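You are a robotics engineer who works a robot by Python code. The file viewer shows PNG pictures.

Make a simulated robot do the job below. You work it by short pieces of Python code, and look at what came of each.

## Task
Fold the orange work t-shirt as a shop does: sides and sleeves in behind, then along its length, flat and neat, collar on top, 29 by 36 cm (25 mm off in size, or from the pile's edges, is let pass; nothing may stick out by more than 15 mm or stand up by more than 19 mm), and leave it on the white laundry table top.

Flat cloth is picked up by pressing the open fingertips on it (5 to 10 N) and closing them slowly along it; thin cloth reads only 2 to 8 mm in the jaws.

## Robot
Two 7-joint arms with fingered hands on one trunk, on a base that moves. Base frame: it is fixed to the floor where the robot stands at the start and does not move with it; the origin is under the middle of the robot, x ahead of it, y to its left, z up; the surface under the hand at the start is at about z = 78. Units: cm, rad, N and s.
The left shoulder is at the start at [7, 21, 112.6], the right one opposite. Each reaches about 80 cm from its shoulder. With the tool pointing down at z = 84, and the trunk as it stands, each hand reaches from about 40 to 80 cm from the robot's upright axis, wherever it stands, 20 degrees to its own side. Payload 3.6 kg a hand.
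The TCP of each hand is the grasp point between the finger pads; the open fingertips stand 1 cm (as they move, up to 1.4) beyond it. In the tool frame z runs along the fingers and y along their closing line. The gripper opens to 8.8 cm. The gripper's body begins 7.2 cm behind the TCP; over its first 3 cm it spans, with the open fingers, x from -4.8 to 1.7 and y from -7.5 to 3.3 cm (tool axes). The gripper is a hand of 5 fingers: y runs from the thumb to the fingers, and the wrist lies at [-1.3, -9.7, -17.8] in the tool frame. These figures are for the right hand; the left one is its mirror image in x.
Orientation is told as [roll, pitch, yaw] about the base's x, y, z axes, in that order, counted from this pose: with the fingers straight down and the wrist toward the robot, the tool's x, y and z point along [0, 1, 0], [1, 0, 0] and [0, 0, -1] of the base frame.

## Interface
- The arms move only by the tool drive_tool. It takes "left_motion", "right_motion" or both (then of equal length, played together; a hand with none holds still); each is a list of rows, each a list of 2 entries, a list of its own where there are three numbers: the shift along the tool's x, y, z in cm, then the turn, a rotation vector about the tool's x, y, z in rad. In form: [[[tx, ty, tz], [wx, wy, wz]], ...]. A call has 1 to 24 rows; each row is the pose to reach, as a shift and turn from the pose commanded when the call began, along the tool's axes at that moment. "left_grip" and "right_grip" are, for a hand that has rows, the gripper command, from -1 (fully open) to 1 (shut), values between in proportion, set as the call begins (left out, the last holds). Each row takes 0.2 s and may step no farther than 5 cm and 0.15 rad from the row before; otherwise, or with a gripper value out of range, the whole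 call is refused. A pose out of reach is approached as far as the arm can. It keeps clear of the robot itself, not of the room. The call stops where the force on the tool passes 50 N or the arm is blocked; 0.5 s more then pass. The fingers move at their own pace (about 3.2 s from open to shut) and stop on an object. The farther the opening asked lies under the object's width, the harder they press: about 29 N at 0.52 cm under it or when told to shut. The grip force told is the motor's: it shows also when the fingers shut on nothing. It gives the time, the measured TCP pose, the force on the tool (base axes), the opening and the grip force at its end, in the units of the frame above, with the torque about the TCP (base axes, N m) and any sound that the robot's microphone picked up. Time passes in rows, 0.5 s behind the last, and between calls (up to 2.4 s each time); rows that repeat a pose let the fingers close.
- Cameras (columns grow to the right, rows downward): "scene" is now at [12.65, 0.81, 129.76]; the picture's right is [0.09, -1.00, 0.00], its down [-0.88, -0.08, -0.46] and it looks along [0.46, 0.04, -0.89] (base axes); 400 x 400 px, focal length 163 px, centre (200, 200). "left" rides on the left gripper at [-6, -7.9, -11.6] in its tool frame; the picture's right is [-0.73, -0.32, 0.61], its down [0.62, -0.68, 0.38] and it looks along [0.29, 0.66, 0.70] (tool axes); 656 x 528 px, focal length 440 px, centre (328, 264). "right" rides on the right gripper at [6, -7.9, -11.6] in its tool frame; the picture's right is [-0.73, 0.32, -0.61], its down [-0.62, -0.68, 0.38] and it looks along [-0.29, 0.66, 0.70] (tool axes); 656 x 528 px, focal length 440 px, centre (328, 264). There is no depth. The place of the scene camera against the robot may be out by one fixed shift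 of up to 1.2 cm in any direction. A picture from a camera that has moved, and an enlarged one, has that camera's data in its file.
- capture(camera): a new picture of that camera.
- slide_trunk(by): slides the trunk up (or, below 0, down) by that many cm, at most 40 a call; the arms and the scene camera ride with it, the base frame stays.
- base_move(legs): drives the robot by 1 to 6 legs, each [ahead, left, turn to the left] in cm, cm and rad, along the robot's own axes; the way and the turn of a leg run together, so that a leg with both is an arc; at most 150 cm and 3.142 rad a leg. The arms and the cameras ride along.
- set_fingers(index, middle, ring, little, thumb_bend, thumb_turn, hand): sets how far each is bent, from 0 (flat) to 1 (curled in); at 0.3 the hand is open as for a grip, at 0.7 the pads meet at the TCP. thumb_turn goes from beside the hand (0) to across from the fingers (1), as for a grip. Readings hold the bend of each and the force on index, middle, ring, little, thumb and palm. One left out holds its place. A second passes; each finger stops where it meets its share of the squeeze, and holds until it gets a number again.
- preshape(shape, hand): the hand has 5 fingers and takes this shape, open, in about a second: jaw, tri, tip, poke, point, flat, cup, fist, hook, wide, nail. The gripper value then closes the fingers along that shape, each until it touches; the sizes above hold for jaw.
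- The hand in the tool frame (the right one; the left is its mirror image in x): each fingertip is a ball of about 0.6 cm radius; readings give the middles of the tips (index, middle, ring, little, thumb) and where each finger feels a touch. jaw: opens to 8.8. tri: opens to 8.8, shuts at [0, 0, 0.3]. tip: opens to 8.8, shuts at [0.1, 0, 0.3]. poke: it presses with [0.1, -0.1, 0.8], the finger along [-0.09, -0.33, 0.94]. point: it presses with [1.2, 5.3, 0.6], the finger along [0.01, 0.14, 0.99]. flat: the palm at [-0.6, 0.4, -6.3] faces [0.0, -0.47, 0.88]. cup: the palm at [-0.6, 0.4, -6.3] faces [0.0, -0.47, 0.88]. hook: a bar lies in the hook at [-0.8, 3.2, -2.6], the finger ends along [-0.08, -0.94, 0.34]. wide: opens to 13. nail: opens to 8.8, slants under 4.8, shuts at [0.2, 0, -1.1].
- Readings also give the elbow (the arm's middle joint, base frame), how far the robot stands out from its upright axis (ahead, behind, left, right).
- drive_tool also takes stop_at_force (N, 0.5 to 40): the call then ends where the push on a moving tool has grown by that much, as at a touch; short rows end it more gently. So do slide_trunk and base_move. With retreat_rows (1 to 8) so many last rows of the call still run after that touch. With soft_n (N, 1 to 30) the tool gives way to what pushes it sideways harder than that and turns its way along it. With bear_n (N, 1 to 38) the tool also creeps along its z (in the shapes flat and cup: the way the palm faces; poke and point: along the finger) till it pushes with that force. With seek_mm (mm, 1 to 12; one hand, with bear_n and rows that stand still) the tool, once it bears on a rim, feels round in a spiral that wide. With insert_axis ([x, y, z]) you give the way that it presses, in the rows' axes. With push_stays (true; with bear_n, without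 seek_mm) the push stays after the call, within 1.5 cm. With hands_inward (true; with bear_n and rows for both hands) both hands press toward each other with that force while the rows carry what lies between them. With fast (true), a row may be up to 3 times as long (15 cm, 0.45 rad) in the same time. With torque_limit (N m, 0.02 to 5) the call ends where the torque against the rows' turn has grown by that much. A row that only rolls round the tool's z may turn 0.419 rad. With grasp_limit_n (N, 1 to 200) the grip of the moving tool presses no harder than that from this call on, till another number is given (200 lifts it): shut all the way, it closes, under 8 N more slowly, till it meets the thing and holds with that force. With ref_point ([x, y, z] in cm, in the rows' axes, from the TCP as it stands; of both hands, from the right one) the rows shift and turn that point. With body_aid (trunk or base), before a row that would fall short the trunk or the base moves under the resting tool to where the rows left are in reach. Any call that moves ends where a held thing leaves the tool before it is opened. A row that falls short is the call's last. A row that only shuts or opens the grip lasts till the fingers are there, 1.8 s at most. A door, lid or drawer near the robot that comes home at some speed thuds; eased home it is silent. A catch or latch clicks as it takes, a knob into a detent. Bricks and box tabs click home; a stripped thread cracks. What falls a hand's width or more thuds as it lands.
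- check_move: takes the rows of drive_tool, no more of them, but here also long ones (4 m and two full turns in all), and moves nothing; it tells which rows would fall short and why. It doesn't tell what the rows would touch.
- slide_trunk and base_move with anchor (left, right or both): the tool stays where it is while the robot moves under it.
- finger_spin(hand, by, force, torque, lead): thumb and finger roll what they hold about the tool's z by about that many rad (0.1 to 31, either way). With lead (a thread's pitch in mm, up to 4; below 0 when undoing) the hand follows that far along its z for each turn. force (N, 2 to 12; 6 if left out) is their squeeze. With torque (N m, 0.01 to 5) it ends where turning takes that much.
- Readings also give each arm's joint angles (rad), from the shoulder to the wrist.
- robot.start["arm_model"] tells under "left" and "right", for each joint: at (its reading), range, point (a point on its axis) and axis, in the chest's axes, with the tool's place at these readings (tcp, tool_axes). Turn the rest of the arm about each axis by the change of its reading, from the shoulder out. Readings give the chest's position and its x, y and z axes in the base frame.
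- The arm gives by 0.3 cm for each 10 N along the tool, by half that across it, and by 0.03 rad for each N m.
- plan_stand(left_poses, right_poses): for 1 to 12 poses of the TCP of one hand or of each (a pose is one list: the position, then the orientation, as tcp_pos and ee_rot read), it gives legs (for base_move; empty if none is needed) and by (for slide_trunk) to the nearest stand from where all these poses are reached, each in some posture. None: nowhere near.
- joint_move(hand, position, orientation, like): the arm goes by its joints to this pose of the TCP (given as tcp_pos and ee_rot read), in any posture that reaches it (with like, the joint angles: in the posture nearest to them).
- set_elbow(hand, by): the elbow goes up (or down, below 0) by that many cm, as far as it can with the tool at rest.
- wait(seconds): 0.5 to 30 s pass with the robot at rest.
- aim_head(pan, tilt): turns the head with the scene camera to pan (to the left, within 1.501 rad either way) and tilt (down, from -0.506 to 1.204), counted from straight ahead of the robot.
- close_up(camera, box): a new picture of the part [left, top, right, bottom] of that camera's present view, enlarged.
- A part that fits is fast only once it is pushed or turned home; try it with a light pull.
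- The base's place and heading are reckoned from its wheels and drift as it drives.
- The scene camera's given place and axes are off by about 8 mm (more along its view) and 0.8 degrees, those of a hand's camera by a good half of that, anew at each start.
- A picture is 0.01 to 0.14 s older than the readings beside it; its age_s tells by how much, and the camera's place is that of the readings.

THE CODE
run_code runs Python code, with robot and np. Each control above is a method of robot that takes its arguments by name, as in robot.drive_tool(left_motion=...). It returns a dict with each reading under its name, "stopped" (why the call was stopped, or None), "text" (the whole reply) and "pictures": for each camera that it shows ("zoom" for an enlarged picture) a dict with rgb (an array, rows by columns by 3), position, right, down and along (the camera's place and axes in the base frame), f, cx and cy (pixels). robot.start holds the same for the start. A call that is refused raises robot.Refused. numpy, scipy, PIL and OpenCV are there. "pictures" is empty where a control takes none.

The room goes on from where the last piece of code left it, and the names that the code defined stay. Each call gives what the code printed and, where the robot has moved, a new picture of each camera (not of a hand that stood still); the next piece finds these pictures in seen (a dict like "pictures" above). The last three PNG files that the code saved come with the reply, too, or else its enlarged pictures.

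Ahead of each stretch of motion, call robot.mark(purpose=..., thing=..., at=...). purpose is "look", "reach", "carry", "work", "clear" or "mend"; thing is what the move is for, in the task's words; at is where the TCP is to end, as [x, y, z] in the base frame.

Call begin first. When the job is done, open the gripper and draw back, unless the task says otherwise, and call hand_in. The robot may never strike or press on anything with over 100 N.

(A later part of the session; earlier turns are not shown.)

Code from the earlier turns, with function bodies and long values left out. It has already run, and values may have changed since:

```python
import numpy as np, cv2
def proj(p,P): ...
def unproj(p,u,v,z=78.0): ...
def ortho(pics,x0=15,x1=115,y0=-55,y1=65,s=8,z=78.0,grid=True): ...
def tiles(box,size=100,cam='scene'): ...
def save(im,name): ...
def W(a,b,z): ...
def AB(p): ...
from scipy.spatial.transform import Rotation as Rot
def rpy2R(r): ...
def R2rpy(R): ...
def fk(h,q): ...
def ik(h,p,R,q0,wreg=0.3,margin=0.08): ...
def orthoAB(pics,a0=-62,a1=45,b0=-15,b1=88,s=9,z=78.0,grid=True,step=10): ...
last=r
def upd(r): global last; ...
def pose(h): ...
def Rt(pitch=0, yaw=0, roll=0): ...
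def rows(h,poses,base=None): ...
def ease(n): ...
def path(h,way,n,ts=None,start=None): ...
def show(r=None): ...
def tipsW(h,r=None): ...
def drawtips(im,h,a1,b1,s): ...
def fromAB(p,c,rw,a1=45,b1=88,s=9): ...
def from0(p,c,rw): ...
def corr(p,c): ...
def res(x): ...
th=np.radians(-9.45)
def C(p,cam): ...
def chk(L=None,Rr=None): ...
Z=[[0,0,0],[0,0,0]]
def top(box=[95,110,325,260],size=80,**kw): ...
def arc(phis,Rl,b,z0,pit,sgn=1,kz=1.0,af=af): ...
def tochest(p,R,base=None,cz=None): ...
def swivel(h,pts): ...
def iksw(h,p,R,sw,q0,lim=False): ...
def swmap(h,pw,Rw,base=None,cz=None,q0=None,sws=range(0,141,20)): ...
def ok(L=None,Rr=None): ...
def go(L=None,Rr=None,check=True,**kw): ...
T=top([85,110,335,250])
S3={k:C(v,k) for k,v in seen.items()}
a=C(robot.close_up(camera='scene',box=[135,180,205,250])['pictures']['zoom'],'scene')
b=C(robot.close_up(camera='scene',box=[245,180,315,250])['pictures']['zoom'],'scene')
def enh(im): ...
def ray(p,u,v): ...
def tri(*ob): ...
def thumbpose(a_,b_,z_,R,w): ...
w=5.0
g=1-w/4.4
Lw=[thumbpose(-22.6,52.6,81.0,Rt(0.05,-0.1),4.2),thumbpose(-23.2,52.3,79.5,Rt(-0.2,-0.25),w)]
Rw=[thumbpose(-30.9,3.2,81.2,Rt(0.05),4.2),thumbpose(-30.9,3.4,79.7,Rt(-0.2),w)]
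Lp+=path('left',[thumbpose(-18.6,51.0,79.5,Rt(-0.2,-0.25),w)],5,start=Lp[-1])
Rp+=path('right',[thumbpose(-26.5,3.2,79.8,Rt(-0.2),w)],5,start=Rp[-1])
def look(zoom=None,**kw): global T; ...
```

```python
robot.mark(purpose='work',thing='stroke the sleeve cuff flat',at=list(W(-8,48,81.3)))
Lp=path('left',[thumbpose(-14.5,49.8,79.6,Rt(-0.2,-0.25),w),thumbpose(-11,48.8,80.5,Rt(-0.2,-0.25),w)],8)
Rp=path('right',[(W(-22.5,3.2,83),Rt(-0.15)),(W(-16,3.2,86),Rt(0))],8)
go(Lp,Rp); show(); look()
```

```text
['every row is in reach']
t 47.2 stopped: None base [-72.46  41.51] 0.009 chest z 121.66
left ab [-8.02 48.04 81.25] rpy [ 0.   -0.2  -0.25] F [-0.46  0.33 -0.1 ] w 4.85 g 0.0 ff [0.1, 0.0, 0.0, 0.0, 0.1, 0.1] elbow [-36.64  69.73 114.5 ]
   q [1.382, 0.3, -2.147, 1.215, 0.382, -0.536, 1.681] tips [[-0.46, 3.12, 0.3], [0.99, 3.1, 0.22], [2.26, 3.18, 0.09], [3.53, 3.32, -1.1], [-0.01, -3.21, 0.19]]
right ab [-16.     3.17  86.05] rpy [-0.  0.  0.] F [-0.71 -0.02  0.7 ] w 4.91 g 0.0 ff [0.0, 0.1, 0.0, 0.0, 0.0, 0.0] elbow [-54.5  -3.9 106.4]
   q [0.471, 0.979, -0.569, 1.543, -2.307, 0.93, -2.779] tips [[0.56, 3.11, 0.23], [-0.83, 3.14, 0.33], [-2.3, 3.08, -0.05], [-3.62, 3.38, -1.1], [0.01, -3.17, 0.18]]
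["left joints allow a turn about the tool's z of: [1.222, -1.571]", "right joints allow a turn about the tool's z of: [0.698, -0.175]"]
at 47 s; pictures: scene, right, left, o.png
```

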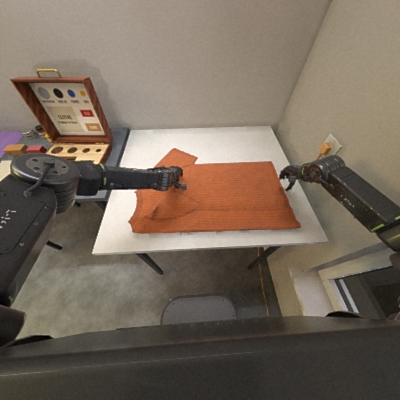

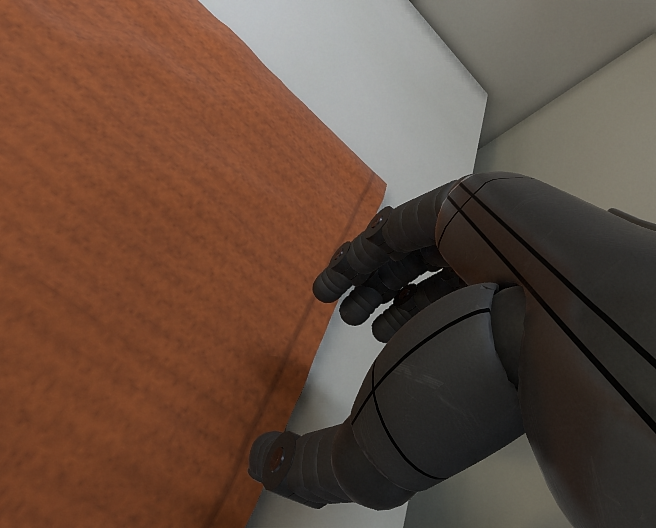

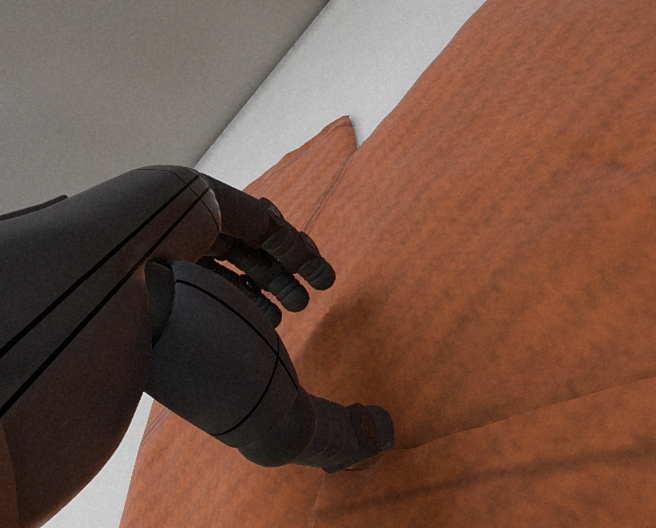

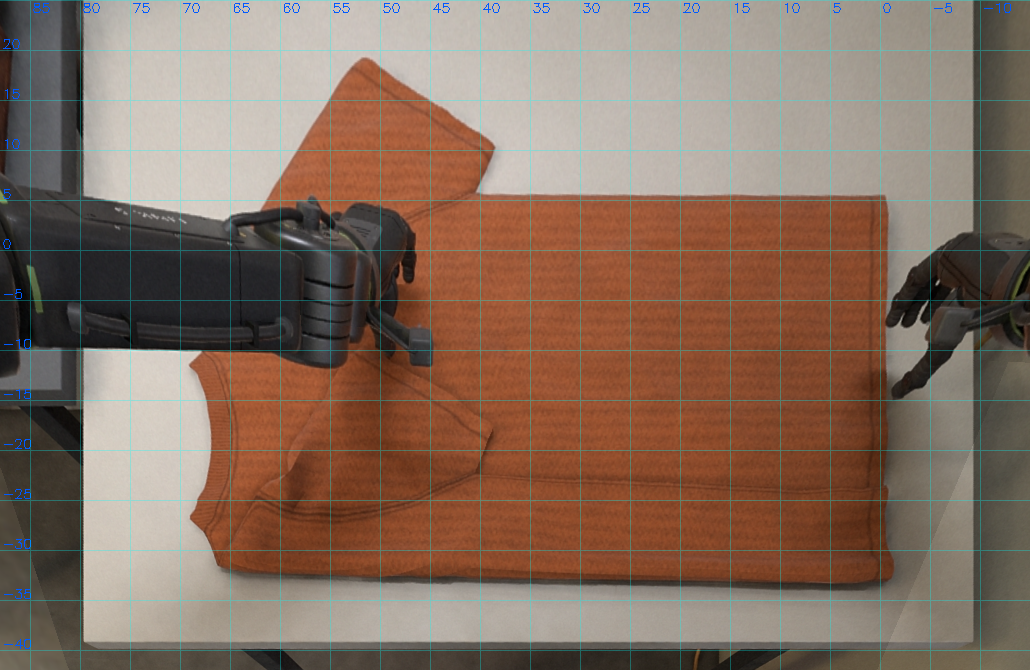

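```python
a=C(robot.close_up(camera='scene',box=[125,175,195,245])['pictures']['zoom'],'scene')
b=C(robot.close_up(camera='scene',box=[235,175,305,245])['pictures']['zoom'],'scene')
save(cv2.resize(np.hstack([enh(a['rgb']),enh(b['rgb'])]),None,fx=1.6,fy=1.6,interpolation=cv2.INTER_CUBIC),'z.png')
base=(-56,46,-0.15)
for cz in (110,114,118):
    print(cz)
    print(' L',swmap('left',W(15.5,51.5,79.1),Rt(0,0),base,cz,sws=range(120,39,-20)))
    print(' L',swmap('left',W(15.5,51.5,84),Rt(0,0),base,cz,sws=range(120,39,-20)))
    print(' L',swmap('left',W(-4,51.5,96),Rt(0,0),base,cz,sws=range(120,39,-20)))
    print(' L',swmap('left',W(-21,51.5,81),Rt(-0.5,0),base,cz,sws=range(120,39,-20)))
    print(' L',swmap('left',W(-21,51.5,81),Rt(-0.5,0),(-68,44,0),cz,sws=range(120,39,-20)))
    print(' R',swmap('right',W(3,2.5,79.1),Rt(0,0),base,cz,sws=range(120,19,-20)))
    print(' R',swmap('right',W(-9,2.5,80.5),Rt(-0.5,0),base,cz,sws=range(120,19,-20)))
```

```text
110
 L 120:j3  0.42 100:j6  0.53  80:j6  0.40  60:j6  0.29  40:j6  0.21
 L 120:j3  0.42 100:j6  0.46  80:j6  0.31  60:j6  0.18  40:j6  0.10
 L 120:j6  0.28 100:j6 -0.00  80:j6 -0.26  60:j6 -0.49  40:j6 -0.67
 L 120:j6 -0.74 100:j6 -0.81  80:j6 -0.77  60:j6 -0.63  40:j6 -0.42
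 L 120:j6 -0.19 100:j6 -0.20  80:j6 -0.16  60:j6 -0.08  40:j6  0.04
 R 120:j7  0.17 100:j7  0.15  80:j7  0.06  60:j7 -0.06  40:j7 -0.22  20:j7 -0.39
 R 120:j5 -0.90 100:j5 -0.47  80:j5  0.11  60:j7  0.05  40:j7 -0.31  20:j7 -0.58
114
 L 120:j3  0.42 100:j6  0.60  80:j6  0.48  60:j6  0.39  40:j6  0.32
 L 120:j3  0.42 100:j6  0.52  80:j6  0.38  60:j6  0.27  40:j6  0.19
 L 120:j6  0.30 100:j6  0.03  80:j6 -0.21  60:j6 -0.42  40:j6 -0.58
 L 120:j6 -0.72 100:j6 -0.76  80:j6 -0.70  60:j6 -0.55  40:j6 -0.33
 L 120:j6 -0.18 100:j6 -0.17  80:j6 -0.10  60:j6  0.00  40:j6  0.14
 R 120:j7  0.15 100:j7  0.12  80:j7  0.02  60:j7 -0.10  40:j7 -0.26  20:j7 -0.43
 R 120:j5 -1.03 100:j5 -0.69  80:j5 -0.03  60:j7 -0.01  40:j7 -0.40  20:j7 -0.68
118
 L 120:j3  0.42 100:j6  0.69  80:j6  0.58  60:j6  0.50  40:j6  0.45
 L 120:j3  0.42 100:j6  0.59  80:j6  0.46  60:j6  0.36  40:j6  0.30
 L 120:j6  0.31 100:j6  0.07  80:j6 -0.16  60:j6 -0.35  40:j6 -0.48
 L 120:j6 -0.68 100:j6 -0.71  80:j6 -0.63  60:j6 -0.47  40:j6 -0.25
 L 120:j6 -0.17 100:j6 -0.13  80:j6 -0.05  60:j6  0.08  40:j6  0.23
 R 120:j7  0.07 100:j7  0.05  80:j7 -0.04  60:j7 -0.16  40:j7 -0.31  20:j7 -0.48
 R 120:j5 -1.16 100:j5 -0.94  80:j5 -0.21  60:j7 -0.09  40:j7 -0.53  20:j7 -0.81
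at 47 s; pictures: z.png
```

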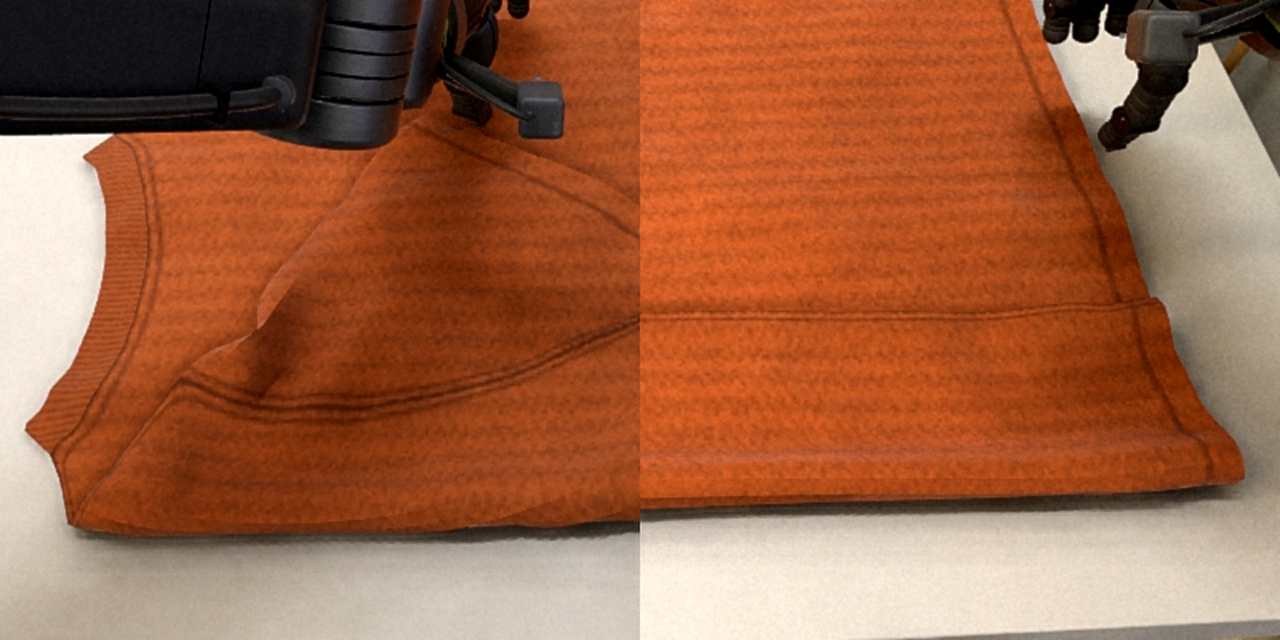

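```python
def basepose():
    bx,by,bh=last['robot x, y, heading']; q=AB([bx,by,0]); return np.array([q[0],q[1],bh-th])
def rel(target,newbase,dz=0):
    # pose to take now so that, after the base goes to newbase and the trunk by dz, the tool is at target
    b0=basepose(); p,R=target
    Rz=Rot.from_euler('z',b0[2]-newbase[2]).as_matrix()
    return W(b0[0],b0[1],0)+Rz@(p-W(newbase[0],newbase[1],0))-np.array([0,0,dz]),Rz@R
def leg(newbase):
    b0=basepose(); d=np.array(newbase)-b0; ang=-(b0[2]+d[2]/2)
    return [float(np.cos(ang)*d[0]-np.sin(ang)*d[1]),float(np.sin(ang)*d[0]+np.cos(ang)*d[1]),float(d[2])]
nb=(-56.5,44.5,-0.08); dz=-6
Lt=rel((W(14.0,51,84),Rt(0,-0.05)),nb,dz); Rtg=rel((W(2.7,2.2,84),Rt()),nb,dz)
print(AB(Lt[0]),AB(Rtg[0]),leg(nb))
n=8
Lp=path('left',[(W(-7,49.5,85),Rt(-0.15,-0.2)),Lt],n); Rp=path('right',[Rtg],n)
robot.mark(purpose='reach',thing='far sleeve and far hem corner of the t-shirt',at=list(W(14,51,84)))
g=1-3.0/4.4
go(Lp,Rp,left_grip=g,right_grip=g); show()
r=upd(robot.base_move(legs=[leg(nb)])); show()
if r['stopped'] is None:
    r=upd(robot.slide_trunk(by=dz)); show()
print(last['stands out'])
```

```text
[-2.81 54.25 90.  ] [-9.73  4.64 90.  ] [15.83974837148963, 3.5500011303731784, -0.08893361431346412]
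['every row is in reach']
t 49.6 stopped: None base [-72.46  41.51] 0.009 chest z 121.53
left ab [-2.81 54.32 90.04] rpy [-0.    0.    0.04] F [ 0.02 -0.1  -0.5 ] w 2.9 g 0.1 ff [0.0, 0.0, 0.1, 0.1, 0.0, 0.0] elbow [-35.77  69.37 119.7 ]
   q [1.559, 0.29, -2.084, 1.014, 1.225, -0.705, 1.086] tips [[-0.45, 2.14, 0.38], [0.93, 2.05, 0.32], [2.32, 2.19, 0.13], [3.57, 2.33, -1.03], [0.03, -2.13, 0.25]]
right ab [-9.74  4.67 89.99] rpy [-0.   -0.    0.08] F [-0.67  0.39  0.5 ] w 3.06 g 0.1 ff [0.0, 0.0, 0.0, 0.1, 0.0, 0.1] elbow [-48.74  -1.32 107.5 ]
   q [0.757, 0.859, -0.677, 1.321, -2.206, 0.993, -2.978] tips [[0.5, 2.14, 0.25], [-0.87, 2.04, 0.31], [-2.28, 2.16, 0.0], [-3.55, 2.39, -1.05], [0.02, -2.16, 0.21]]
["left joints allow a turn about the tool's z of: [0.349, -0.873]", "right joints allow a turn about the tool's z of: [0.873, 0.0]"]
t 51.7 stopped: None base [-56.78  44.45] -0.083 chest z 121.53
left ab [14.07 50.93 89.94] rpy [-0.    0.01 -0.06] F [0.16 0.23 0.1 ] w 2.91 g 0.1 ff [0.0, 0.0, 0.0, 0.1, 0.0, 0.0] elbow [-17.44  68.87 119.7 ]
   q [1.559, 0.29, -2.084, 1.014, 1.223, -0.705, 1.087] tips [[-0.45, 2.14, 0.38], [0.93, 2.05, 0.32], [2.32, 2.19, 0.13], [3.57, 2.33, -1.03], [0.0, -2.16, 0.18]]
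right ab [ 2.69  2.22 89.91] rpy [ 0.   -0.   -0.01] F [-0.99  0.44  0.9 ] w 3.06 g 0.0 ff [0.1, 0.0, 0.0, 0.0, 0.0, 0.0] elbow [-36.77  -0.14 107.5 ]
   q [0.757, 0.859, -0.679, 1.319, -2.204, 0.993, -2.978] tips [[0.5, 2.14, 0.25], [-0.87, 2.04, 0.31], [-2.28, 2.16, 0.0], [-3.55, 2.39, -1.05], [0.02, -2.16, 0.21]]
t 53.1 stopped: None base [-56.77  44.45] -0.083 chest z 115.58
left ab [13.93 50.91 84.13] rpy [-0.    0.   -0.06] F [0.18 0.13 0.1 ] w 2.91 g 0.1 ff [0.0, 0.0, 0.0, 0.0, 0.0, 0.0] elbow [-17.46  68.97 113.7 ]
   q [1.553, 0.291, -2.072, 1.016, 1.215, -0.712, 1.087] tips [[-0.45, 2.14, 0.38], [0.93, 2.05, 0.32], [2.32, 2.19, 0.13], [3.57, 2.33, -1.03], [0.0, -2.16, 0.18]]
right ab [ 2.52  2.24 84.03] rpy [-0.   -0.   -0.01] F [-1.27  0.3   1.1 ] w 3.06 g 0.0 ff [0.0, 0.0, 0.0, 0.0, 0.1, 0.1] elbow [-36.77  -0.14 101.5 ]
   q [0.754, 0.857, -0.672, 1.323, -2.21, 0.993, -2.978] tips [[0.5, 2.14, 0.25], [-0.87, 2.04, 0.31], [-2.28, 2.16, 0.0], [-3.55, 2.39, -1.05], [0.02, -2.16, 0.21]]
[75.0, 27.0, 35.0, 51.0]
at 53 s; pictures: scene, right, left
```

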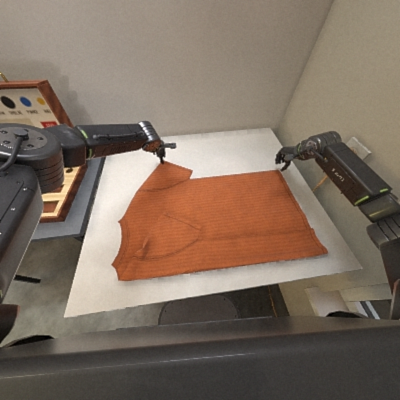

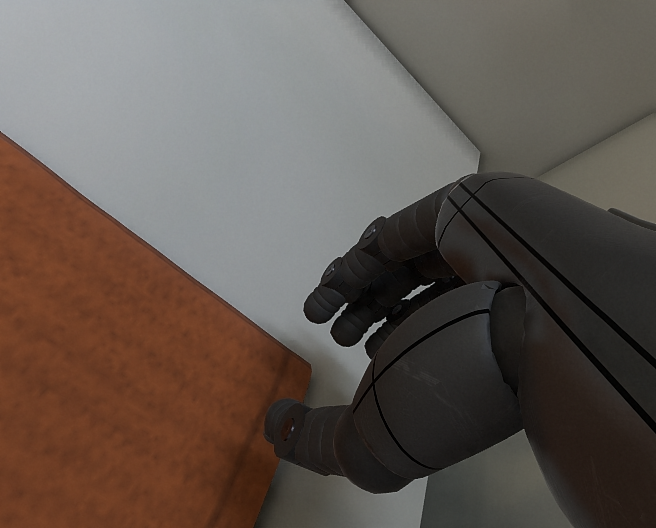

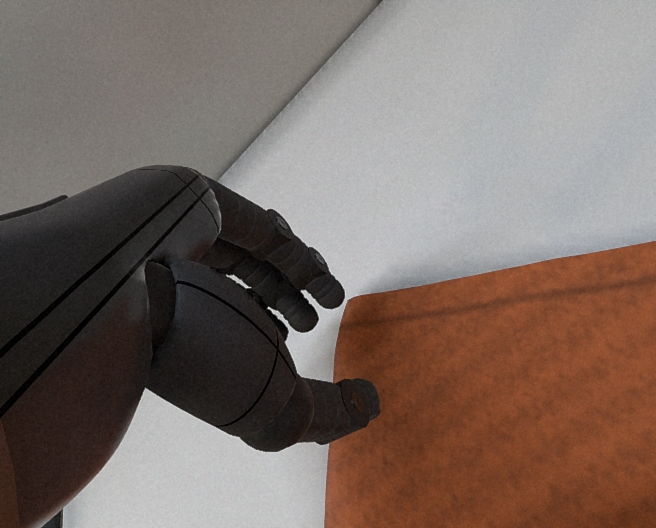

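```python
def hands(cl,cr,z=78.4,s=26,hw=11):
    ims=[]
    for h,c in (('left',cl),('right',cr)):
        p=C(robot.capture(camera=h)['pictures'][h],h)
        ims.append(drawtips(orthoAB([p],c[0]-hw,c[0]+hw,c[1]-hw,c[1]+hw,s=s,step=2,z=z),h,c[0]+hw,c[1]+hw,s))
    save(np.hstack(ims),'h.png')
hands((14,50),(2,3))
def look(box=[60,130,370,320],**kw):
    global T
    T=top(box,90); k=dict(a0=-42,a1=25,s=10,z=78.6,step=5); k.update(kw); save(orthoAB(T,**k),'o.png')
look()
a=C(robot.close_up(camera='scene',box=[105,200,190,285])['pictures']['zoom'],'scene')
save(cv2.resize(enh(a['rgb']),None,fx=2,fy=2,interpolation=cv2.INTER_CUBIC),'z.png')
```

```text
at 53 s; pictures: h.png, o.png, z.png
```

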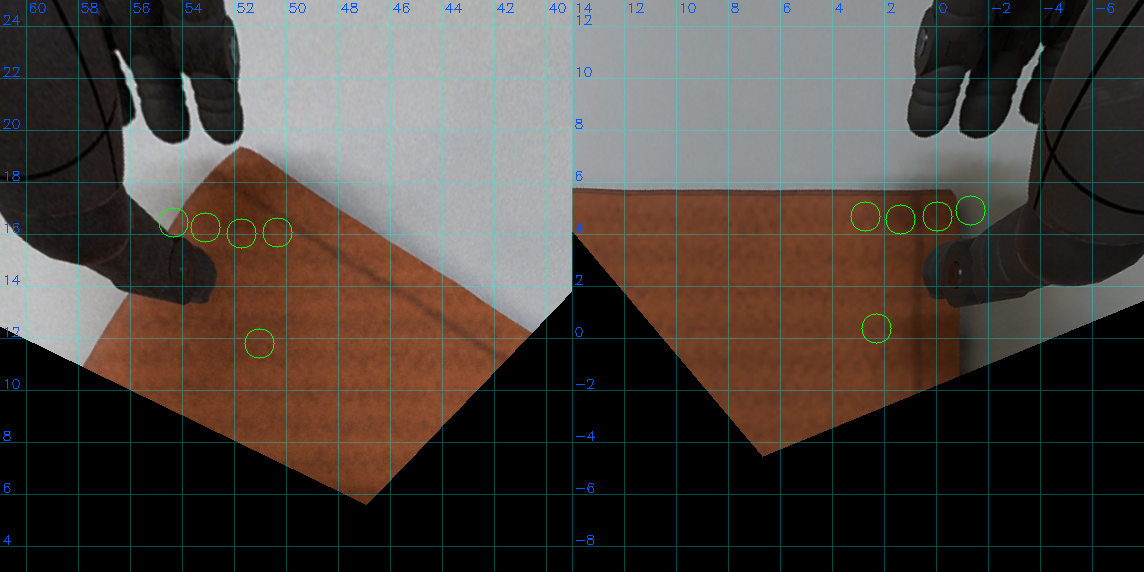

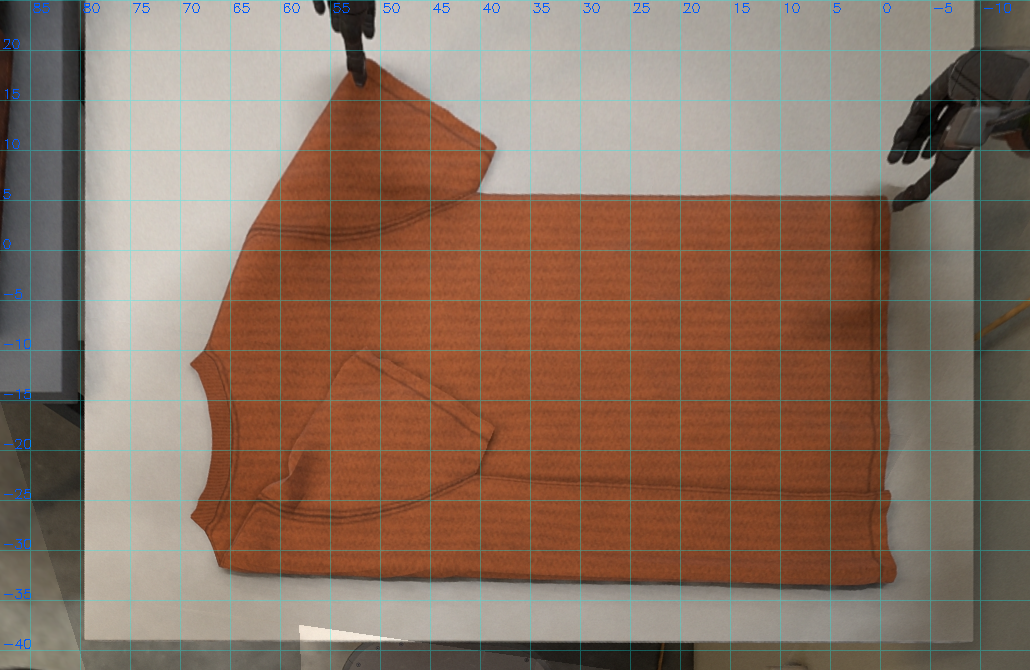

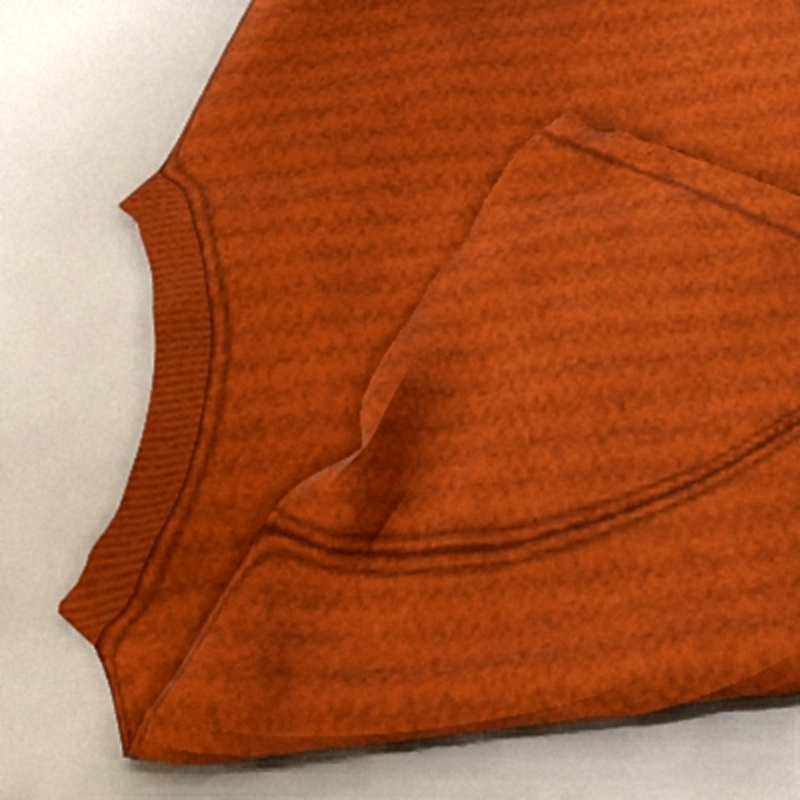

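```python
robot.mark(purpose='reach',thing='far sleeve and far hem corner of the t-shirt',at=list(W(15.5,50.3,79.1)))
go(path('left',[(W(15.5,50.3,79.7),Rt(0,-0.03))],4),path('right',[(W(2.9,2.3,79.7),Rt())],4))
r=upd(robot.drive_tool(left_motion=[Z]*4,right_motion=[Z]*4,bear_n=6)); show()
robot.mark(purpose='work',thing='pinch the far edge of the t-shirt',at=list(W(14,50.3,79.1)))
rw=[[[0,-min(1.5,0.3*(i+1)),0],[0,0,0]] for i in range(7)]
r=upd(robot.drive_tool(left_motion=rw,right_motion=rw,bear_n=6,left_grip=1,right_grip=1)); show()
```

```text
['every row is in reach']
t 55.7 stopped: None base [-56.77  44.45] -0.083 chest z 115.48
left ab [15.53 50.33 79.17] rpy [-0.   -0.   -0.03] F [0. 0. 5.] w 2.92 g 0.0 ff [0.0, 0.1, 0.0, 0.0, 0.0, 0.1] elbow [-17.89  64.84 108.9 ]
   q [1.396, 0.155, -2.033, 0.7, 1.267, -0.641, 0.958] tips [[-0.47, 2.13, 0.31], [0.93, 2.07, 0.32], [2.32, 2.19, 0.13], [3.57, 2.33, -1.03], [0.0, -2.16, 0.18]]
right ab [ 2.96  2.23 79.08] rpy [ 0. -0.  0.] F [-0.21  0.07  5.9 ] w 2.98 g 0.1 ff [0.1, 0.0, 0.0, 0.0, 0.1, 0.1] elbow [-36.02   0.8  100.7 ]
   q [0.766, 0.819, -0.787, 1.183, -2.169, 0.846, -3.019] tips [[0.5, 2.14, 0.25], [-0.87, 2.04, 0.31], [-2.28, 2.16, 0.0], [-3.55, 2.39, -1.05], [-0.03, -2.1, 0.27]]
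["left joints allow a turn about the tool's z of: [0.175, -0.524]", "right joints allow a turn about the tool's z of: [1.047, 0.0]"]
t 57.8 stopped: None base [-56.77  44.45] -0.083 chest z 115.47
left ab [13.94 50.43 79.14] rpy [ 0.    0.   -0.03] F [-0.31 -1.17  4.7 ] w 0.0 g 29.6 ff [0.0, 0.0, 0.1, 0.1, 0.1, 0.0] elbow [-17.69  66.7  109.9 ]
   q [1.433, 0.216, -2.065, 0.862, 1.175, -0.661, 1.101] tips [[-0.73, 0.23, 0.28], [0.94, -0.26, 0.37], [2.36, -0.12, -0.01], [3.59, 0.0, -1.03], [0.08, -0.24, 0.25]]
right ab [ 1.43  2.33 79.16] rpy [ 0. -0.  0.] F [-1.04  0.13  6.5 ] w 0.0 g 29.1 ff [0.0, 0.0, 0.1, 0.1, 0.1, 0.0] elbow [-37.48  -0.16 100.8 ]
   q [0.721, 0.869, -0.784, 1.274, -2.18, 0.845, -2.969] tips [[0.62, 0.58, 0.46], [-1.01, 0.13, 0.44], [-2.2, -0.08, 0.0], [-3.6, 0.09, -0.97], [-0.04, -0.52, 0.47]]
["left joints allow a turn about the tool's z of: [0.349, -0.698]", "right joints allow a turn about the tool's z of: [1.047, 0.0]"]
at 58 s; pictures: scene, right, left
```

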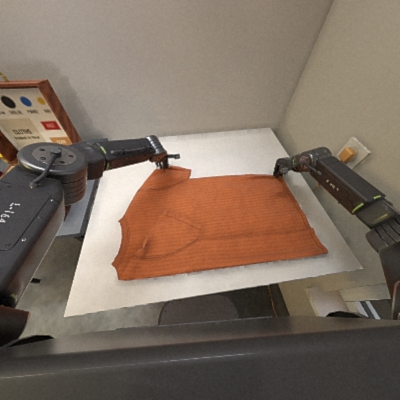

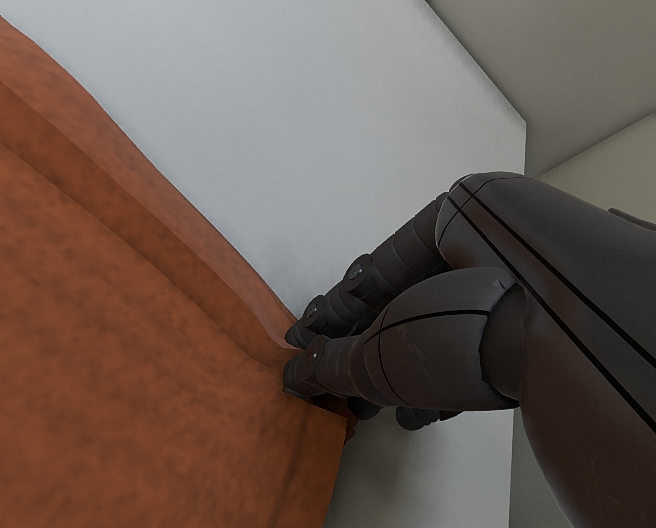

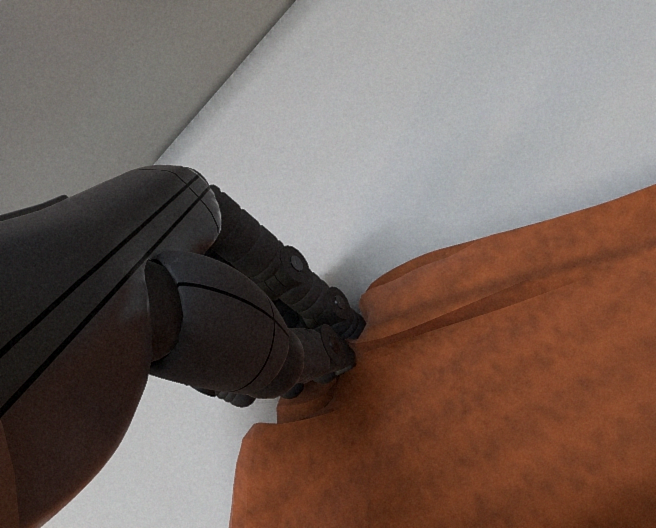

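```python
af=-4.0
n=12; t=ease(n)
ph=np.radians(90*t)
Lp=[(W(af+17.9*np.cos(p)*(1-0.03*np.sin(2*p)),50.4,79.3+17.0*np.sin(p)),Rt(0.12*np.sin(2*p)-0.05*u,-0.03-0.22*u)) for p,u in zip(ph,t)]
Rp=[(W(af+5.4*np.cos(p),2.2,79.3+5.6*np.sin(p)),Rt(-0.1*u)) for p,u in zip(ph,t)]
robot.mark(purpose='work',thing='fold the far side and sleeve of the t-shirt in',at=list(Lp[-1][0]))
go(Lp,Rp); show(); print(last['stands out'])
```

```text
['every row is in reach']
t 60.8 stopped: None base [-56.77  44.45] -0.083 chest z 115.52
left ab [-4.06 50.36 96.03] rpy [ 0.   -0.05 -0.25] F [ 0.46 -0.33 -0.1 ] w 0.0 g 3.3 ff [0.1, 0.0, 0.0, 0.0, 0.0, 0.0] elbow [-22.47  80.81 122.5 ]
   q [1.904, 0.702, -2.032, 2.079, 0.937, -1.042, 1.456] tips [[-0.81, -0.04, 0.01], [0.98, -0.26, -0.12], [2.26, 0.28, -0.06], [3.68, 0.44, -0.98], [0.04, 0.95, -0.07]]
right ab [-4.    2.16 84.68] rpy [-0.   -0.09 -0.  ] F [-0.35  0.85  0.  ] w 0.0 g 28.9 ff [0.1, 0.0, 0.0, 0.1, 0.0, 0.1] elbow [-44.11  -4.81 104.6 ]
   q [0.557, 1.148, -0.709, 1.681, -2.215, 0.808, -2.726] tips [[0.62, 0.58, 0.46], [-1.01, 0.13, 0.44], [-2.2, -0.08, 0.0], [-3.6, 0.09, -0.97], [0.11, -0.39, 0.42]]
["left joints allow a turn about the tool's z of: [0.698, -1.92]", "right joints allow a turn about the tool's z of: [0.873, -0.175]"]
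[59.0, 27.0, 46.0, 56.0]
at 61 s; pictures: scene, right, left
```

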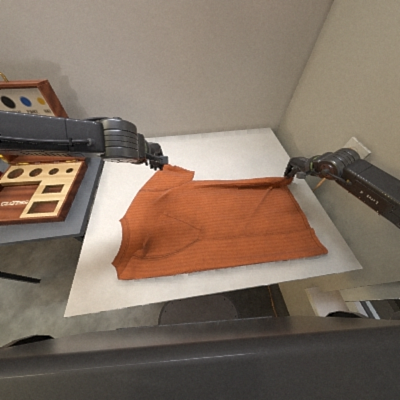

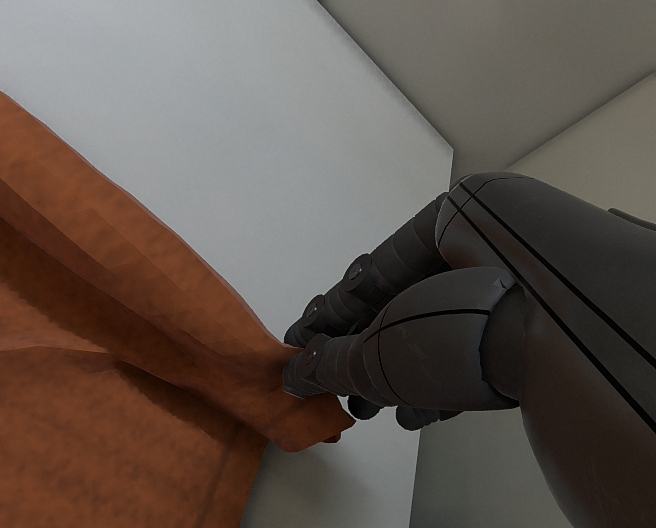

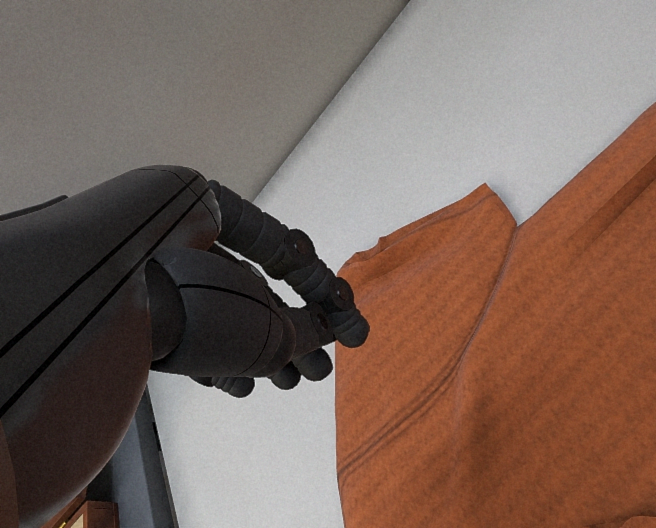

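```python
look()
p=C(seen['left'],'left'); save(orthoAB([p],-6,24,34,66,s=22,step=2,z=78.5),'h.png')
a=C(robot.close_up(camera='scene',box=[120,140,220,240])['pictures']['zoom'],'scene')
b=C(robot.close_up(camera='scene',box=[220,140,320,240])['pictures']['zoom'],'scene')
save(cv2.resize(np.hstack([a['rgb'],b['rgb']]),None,fx=1.6,fy=1.6,interpolation=cv2.INTER_CUBIC),'z.png')
```

```text
at 61 s; pictures: o.png, h.png, z.png
```

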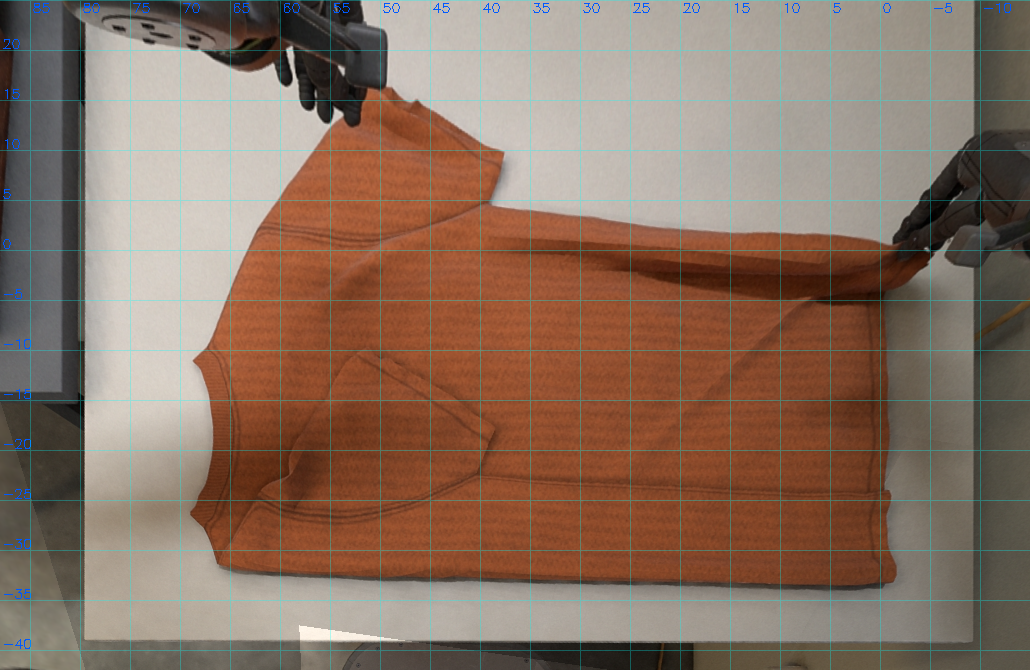

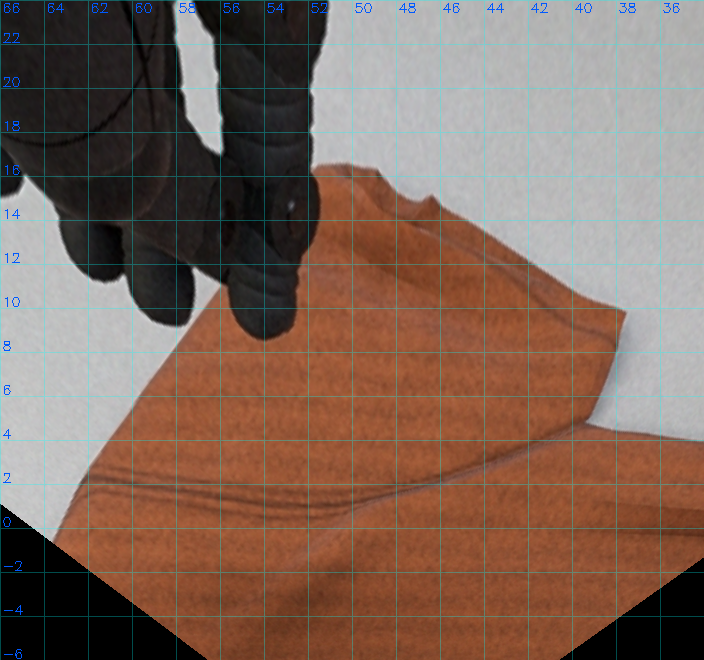

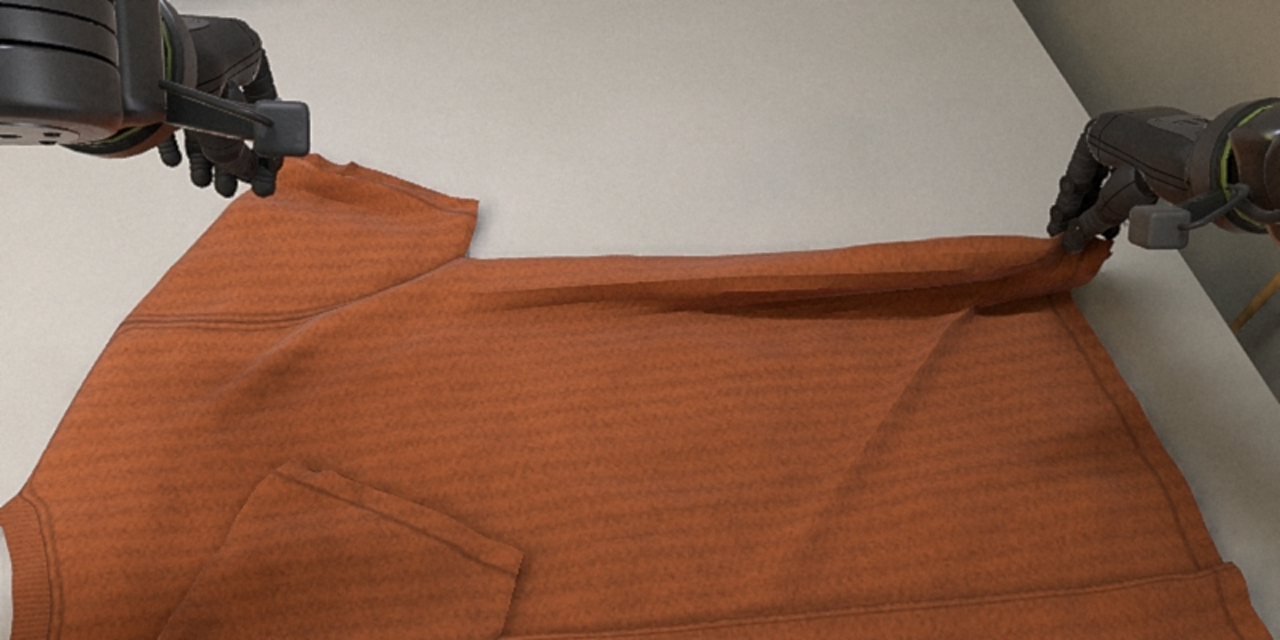

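```python
robot.mark(purpose='mend',thing='far sleeve of the t-shirt, gripped anew',at=list(W(13.2,50,81.5)))
n=10
Lp=path('left',[(W(7,50.2,90),Rt(0,-0.12)),(W(13.0,50.0,82.0),Rt(0,-0.05))],n)
go(Lp,None,left_grip=0.1); show()
p=C(last['pictures']['left'],'left'); save(drawtips(orthoAB([p],2,24,38,60,s=28,step=2,z=78.5),'left',24,60,28),'h.png')
```

```text
['every row is in reach']
t 63.5 stopped: None base [-56.77  44.45] -0.083 chest z 115.58
left ab [13.01 49.86 82.  ] rpy [-0.   -0.   -0.06] F [ 0.35  0.36 -0.2 ] w 4.0 g 0.0 ff [0.1, 0.0, 0.0, 0.0, 0.0, 0.0] elbow [-17.52  68.75 112.1 ]
   q [1.497, 0.284, -2.035, 1.028, 1.112, -0.721, 1.157] tips [[-0.5, 2.62, 0.34], [0.92, 2.57, 0.29], [2.22, 2.64, 0.03], [3.68, 2.77, -1.09], [0.02, -2.75, 0.26]]
right ab [-3.97  2.17 84.66] rpy [-0.   -0.09 -0.  ] F [-0.31  0.66  0.5 ] w 0.0 g 28.9 ff [0.0, 0.0, 0.0, 0.0, 0.0, 0.1] elbow [-44.11  -4.81 104.6 ]
   q [0.555, 1.148, -0.709, 1.682, -2.218, 0.808, -2.723] tips [[0.62, 0.58, 0.46], [-1.01, 0.13, 0.44], [-2.2, -0.08, 0.0], [-3.6, 0.09, -0.97], [0.11, -0.39, 0.42]]
["left joints allow a turn about the tool's z of: [0.349, -0.873]"]
Traceback (most recent call last):
  File "code35", line 6, in <module>
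    p=C(last['pictures']['left'],'left'); save(drawtips(orthoAB([p],2,24,38,60,s=28,step=2,z=78.5),'left',24,60,28),'h.png')
        ~~~~~~~~~~~~~~~~^^^^^^^^
KeyError: 'left'
at 63 s; pictures: scene, left
```

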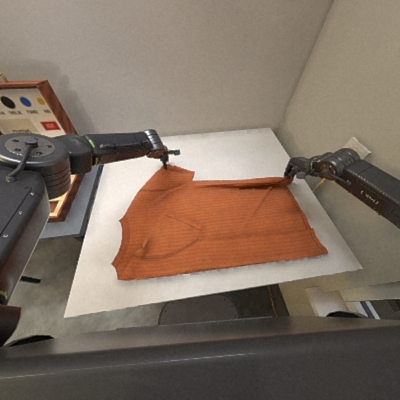

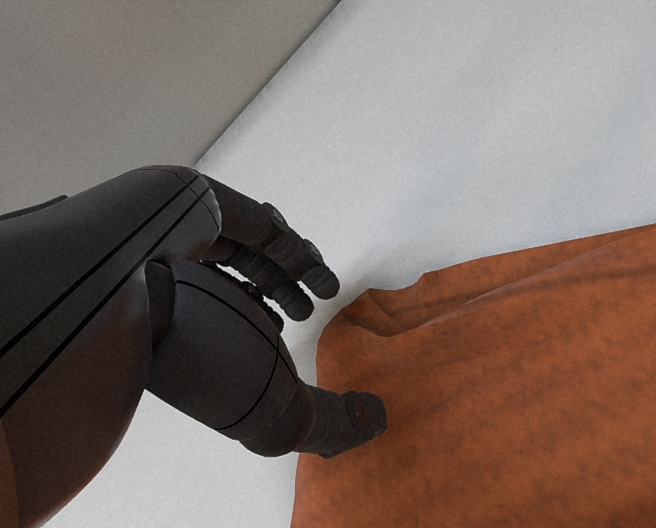

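```python
p=C(seen['left'],'left'); save(drawtips(orthoAB([p],2,24,38,60,s=28,step=2,z=78.5),'left',24,60,28),'h.png')
```

```text
at 63 s; pictures: h.png
```

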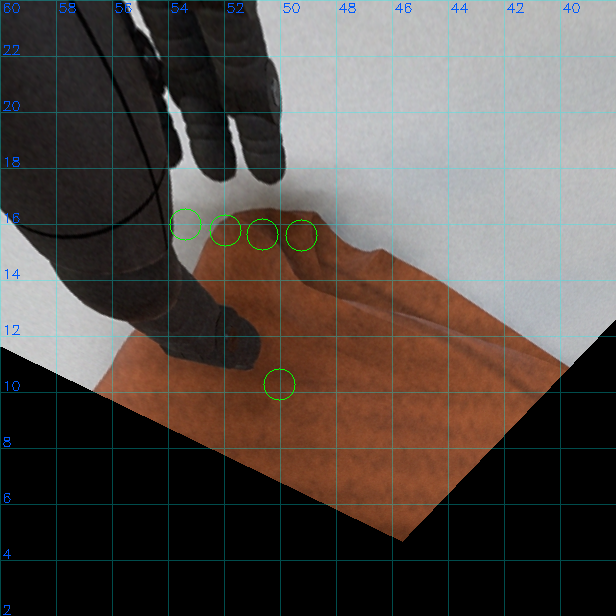

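```python
robot.mark(purpose='mend',thing='far sleeve of the t-shirt, gripped anew',at=list(W(12.9,49.9,79.1)))
go(path('left',[(W(12.9,49.9,79.7),Rt(0,-0.05))],3))
r=upd(robot.drive_tool(left_motion=[Z]*4,bear_n=6.5)); show()
r=upd(robot.drive_tool(left_motion=[Z]*9,bear_n=6.5,left_grip=1,grasp_limit_n=12)); show()
```

```text
['every row is in reach']
t 65.7 stopped: None base [-56.77  44.45] -0.083 chest z 115.59
left ab [12.95 49.92 79.14] rpy [-0.   -0.01 -0.05] F [0.03 0.41 7.7 ] w 4.0 g 0.1 ff [0.0, 0.0, 0.1, 0.0, 0.1, 0.0] elbow [-17.75  67.7  110.  ]
   q [1.428, 0.251, -2.032, 0.946, 1.079, -0.682, 1.166] tips [[-0.5, 2.62, 0.34], [0.92, 2.57, 0.29], [2.22, 2.64, 0.03], [3.68, 2.77, -1.09], [0.02, -2.75, 0.26]]
right ab [-4.03  2.18 84.69] rpy [-0.   -0.09 -0.  ] F [-0.28  0.46 -0.1 ] w 0.0 g 28.8 ff [0.0, 0.0, 0.0, 0.0, 0.0, 0.1] elbow [-44.02  -4.69 104.6 ]
   q [0.557, 1.147, -0.71, 1.681, -2.218, 0.808, -2.724] tips [[0.62, 0.58, 0.46], [-1.01, 0.13, 0.44], [-2.2, -0.08, 0.0], [-3.6, 0.09, -0.97], [0.11, -0.39, 0.42]]
["left joints allow a turn about the tool's z of: [0.349, -0.698]"]
t 70.0 stopped: None base [-56.77  44.45] -0.083 chest z 115.58
left ab [12.92 49.84 79.2 ] rpy [-0.    0.   -0.05] F [-0.39 -0.07  7.  ] w 0.0 g 12.4 ff [0.1, 0.0, 0.0, 0.0, 0.0, 0.0] elbow [-17.75  67.7  110.  ]
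   q [1.429, 0.25, -2.026, 0.944, 1.089, -0.691, 1.152] tips [[-0.2, 0.46, 0.32], [1.0, 0.35, 0.41], [2.27, -0.22, 0.05], [3.56, 0.03, -0.98], [0.2, -0.91, 0.3]]
right ab [-3.99  2.17 84.66] rpy [-0.   -0.09 -0.  ] F [-0.67  0.39  0.5 ] w 0.0 g 29.1 ff [0.0, 0.0, 0.0, 0.0, 0.0, 0.0] elbow [-44.02  -4.69 104.6 ]
   q [0.557, 1.147, -0.71, 1.679, -2.218, 0.808, -2.724] tips [[0.62, 0.58, 0.46], [-1.01, 0.13, 0.44], [-2.2, -0.08, 0.0], [-3.6, 0.09, -0.97], [0.11, -0.39, 0.42]]
["left joints allow a turn about the tool's z of: [0.349, -0.698]"]
at 70 s; pictures: scene, left
```

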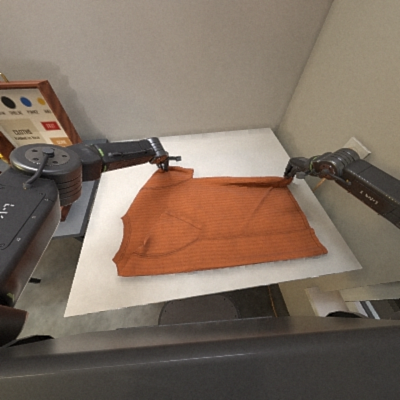

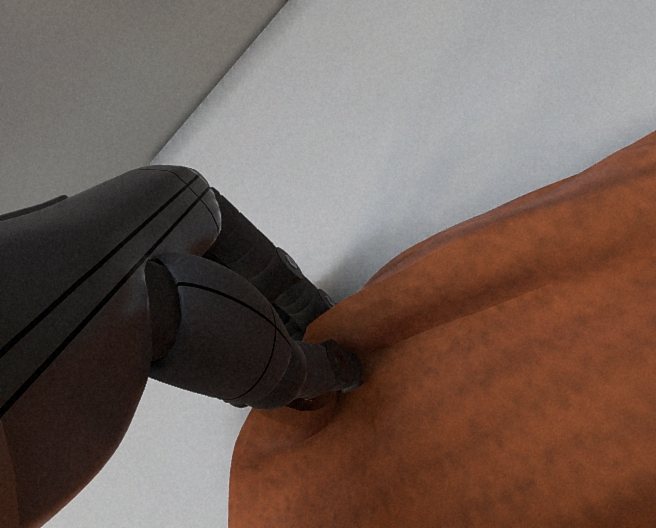

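```python
look()
```

```text
at 70 s; pictures: o.png
```

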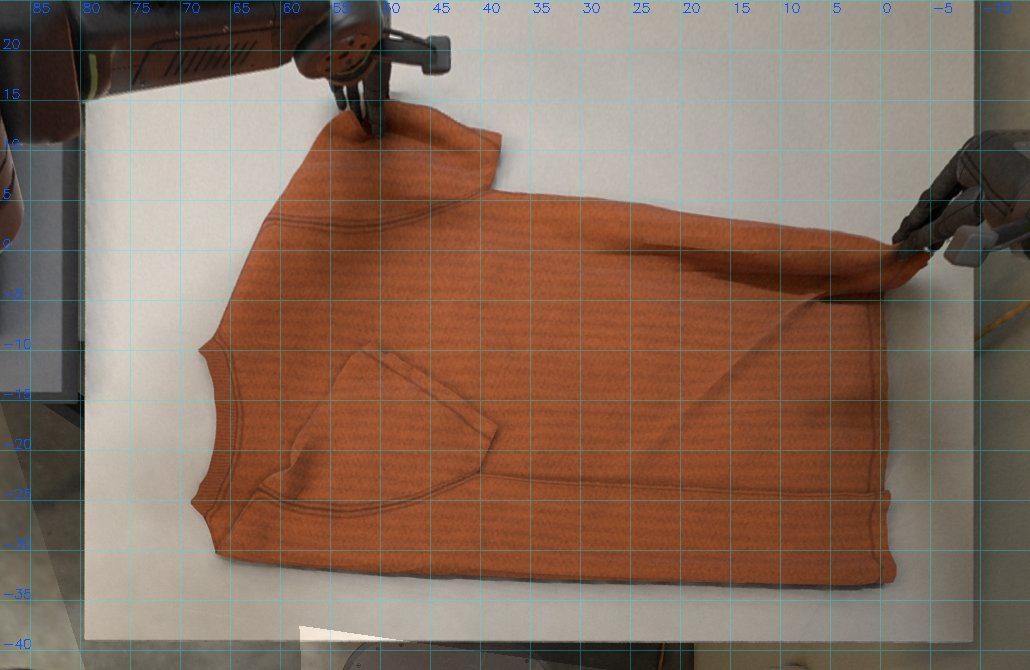

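```python
af=-3.2
n=11; t=ease(n); ph=np.radians(90*t)
Lp=[(W(af+16.1*np.cos(p)*(1-0.03*np.sin(2*p)),49.85+1.3*min(1,2*u),79.3+15.8*np.sin(p)),Rt(0.1*np.sin(2*p)-0.05*u,-0.05-0.2*u)) for p,u in zip(ph,t)]
robot.mark(purpose='work',thing='fold the far side and sleeve of the t-shirt in',at=list(Lp[-1][0]))
go(Lp,None); show(); look()
```

```text
['every row is in reach']
t 72.6 stopped: None base [-56.77  44.45] -0.083 chest z 115.52
left ab [-3.25 51.25 94.82] rpy [ 0.   -0.05 -0.25] F [ 0.44 -0.23 -0.2 ] w 0.0 g 12.2 ff [0.1, 0.1, 0.0, 0.0, 0.0, 0.0] elbow [-22.5   81.61 120.7 ]
   q [1.833, 0.735, -1.993, 2.051, 0.908, -1.038, 1.407] tips [[-0.2, 0.46, 0.32], [1.0, 0.35, 0.41], [2.27, -0.22, 0.05], [3.56, 0.03, -0.98], [0.2, -0.91, 0.3]]
right ab [-3.99  2.19 84.67] rpy [-0.   -0.09 -0.  ] F [-0.62  0.71  0.9 ] w 0.0 g 29.3 ff [0.0, 0.0, 0.1, 0.0, 0.0, 0.1] elbow [-44.11  -4.81 104.5 ]
   q [0.557, 1.148, -0.71, 1.681, -2.217, 0.808, -2.726] tips [[0.62, 0.58, 0.46], [-1.01, 0.13, 0.44], [-2.2, -0.08, 0.0], [-3.6, 0.09, -0.97], [0.11, -0.39, 0.42]]
["left joints allow a turn about the tool's z of: [0.698, -1.92]"]
at 73 s; pictures: scene, left, o.png
```

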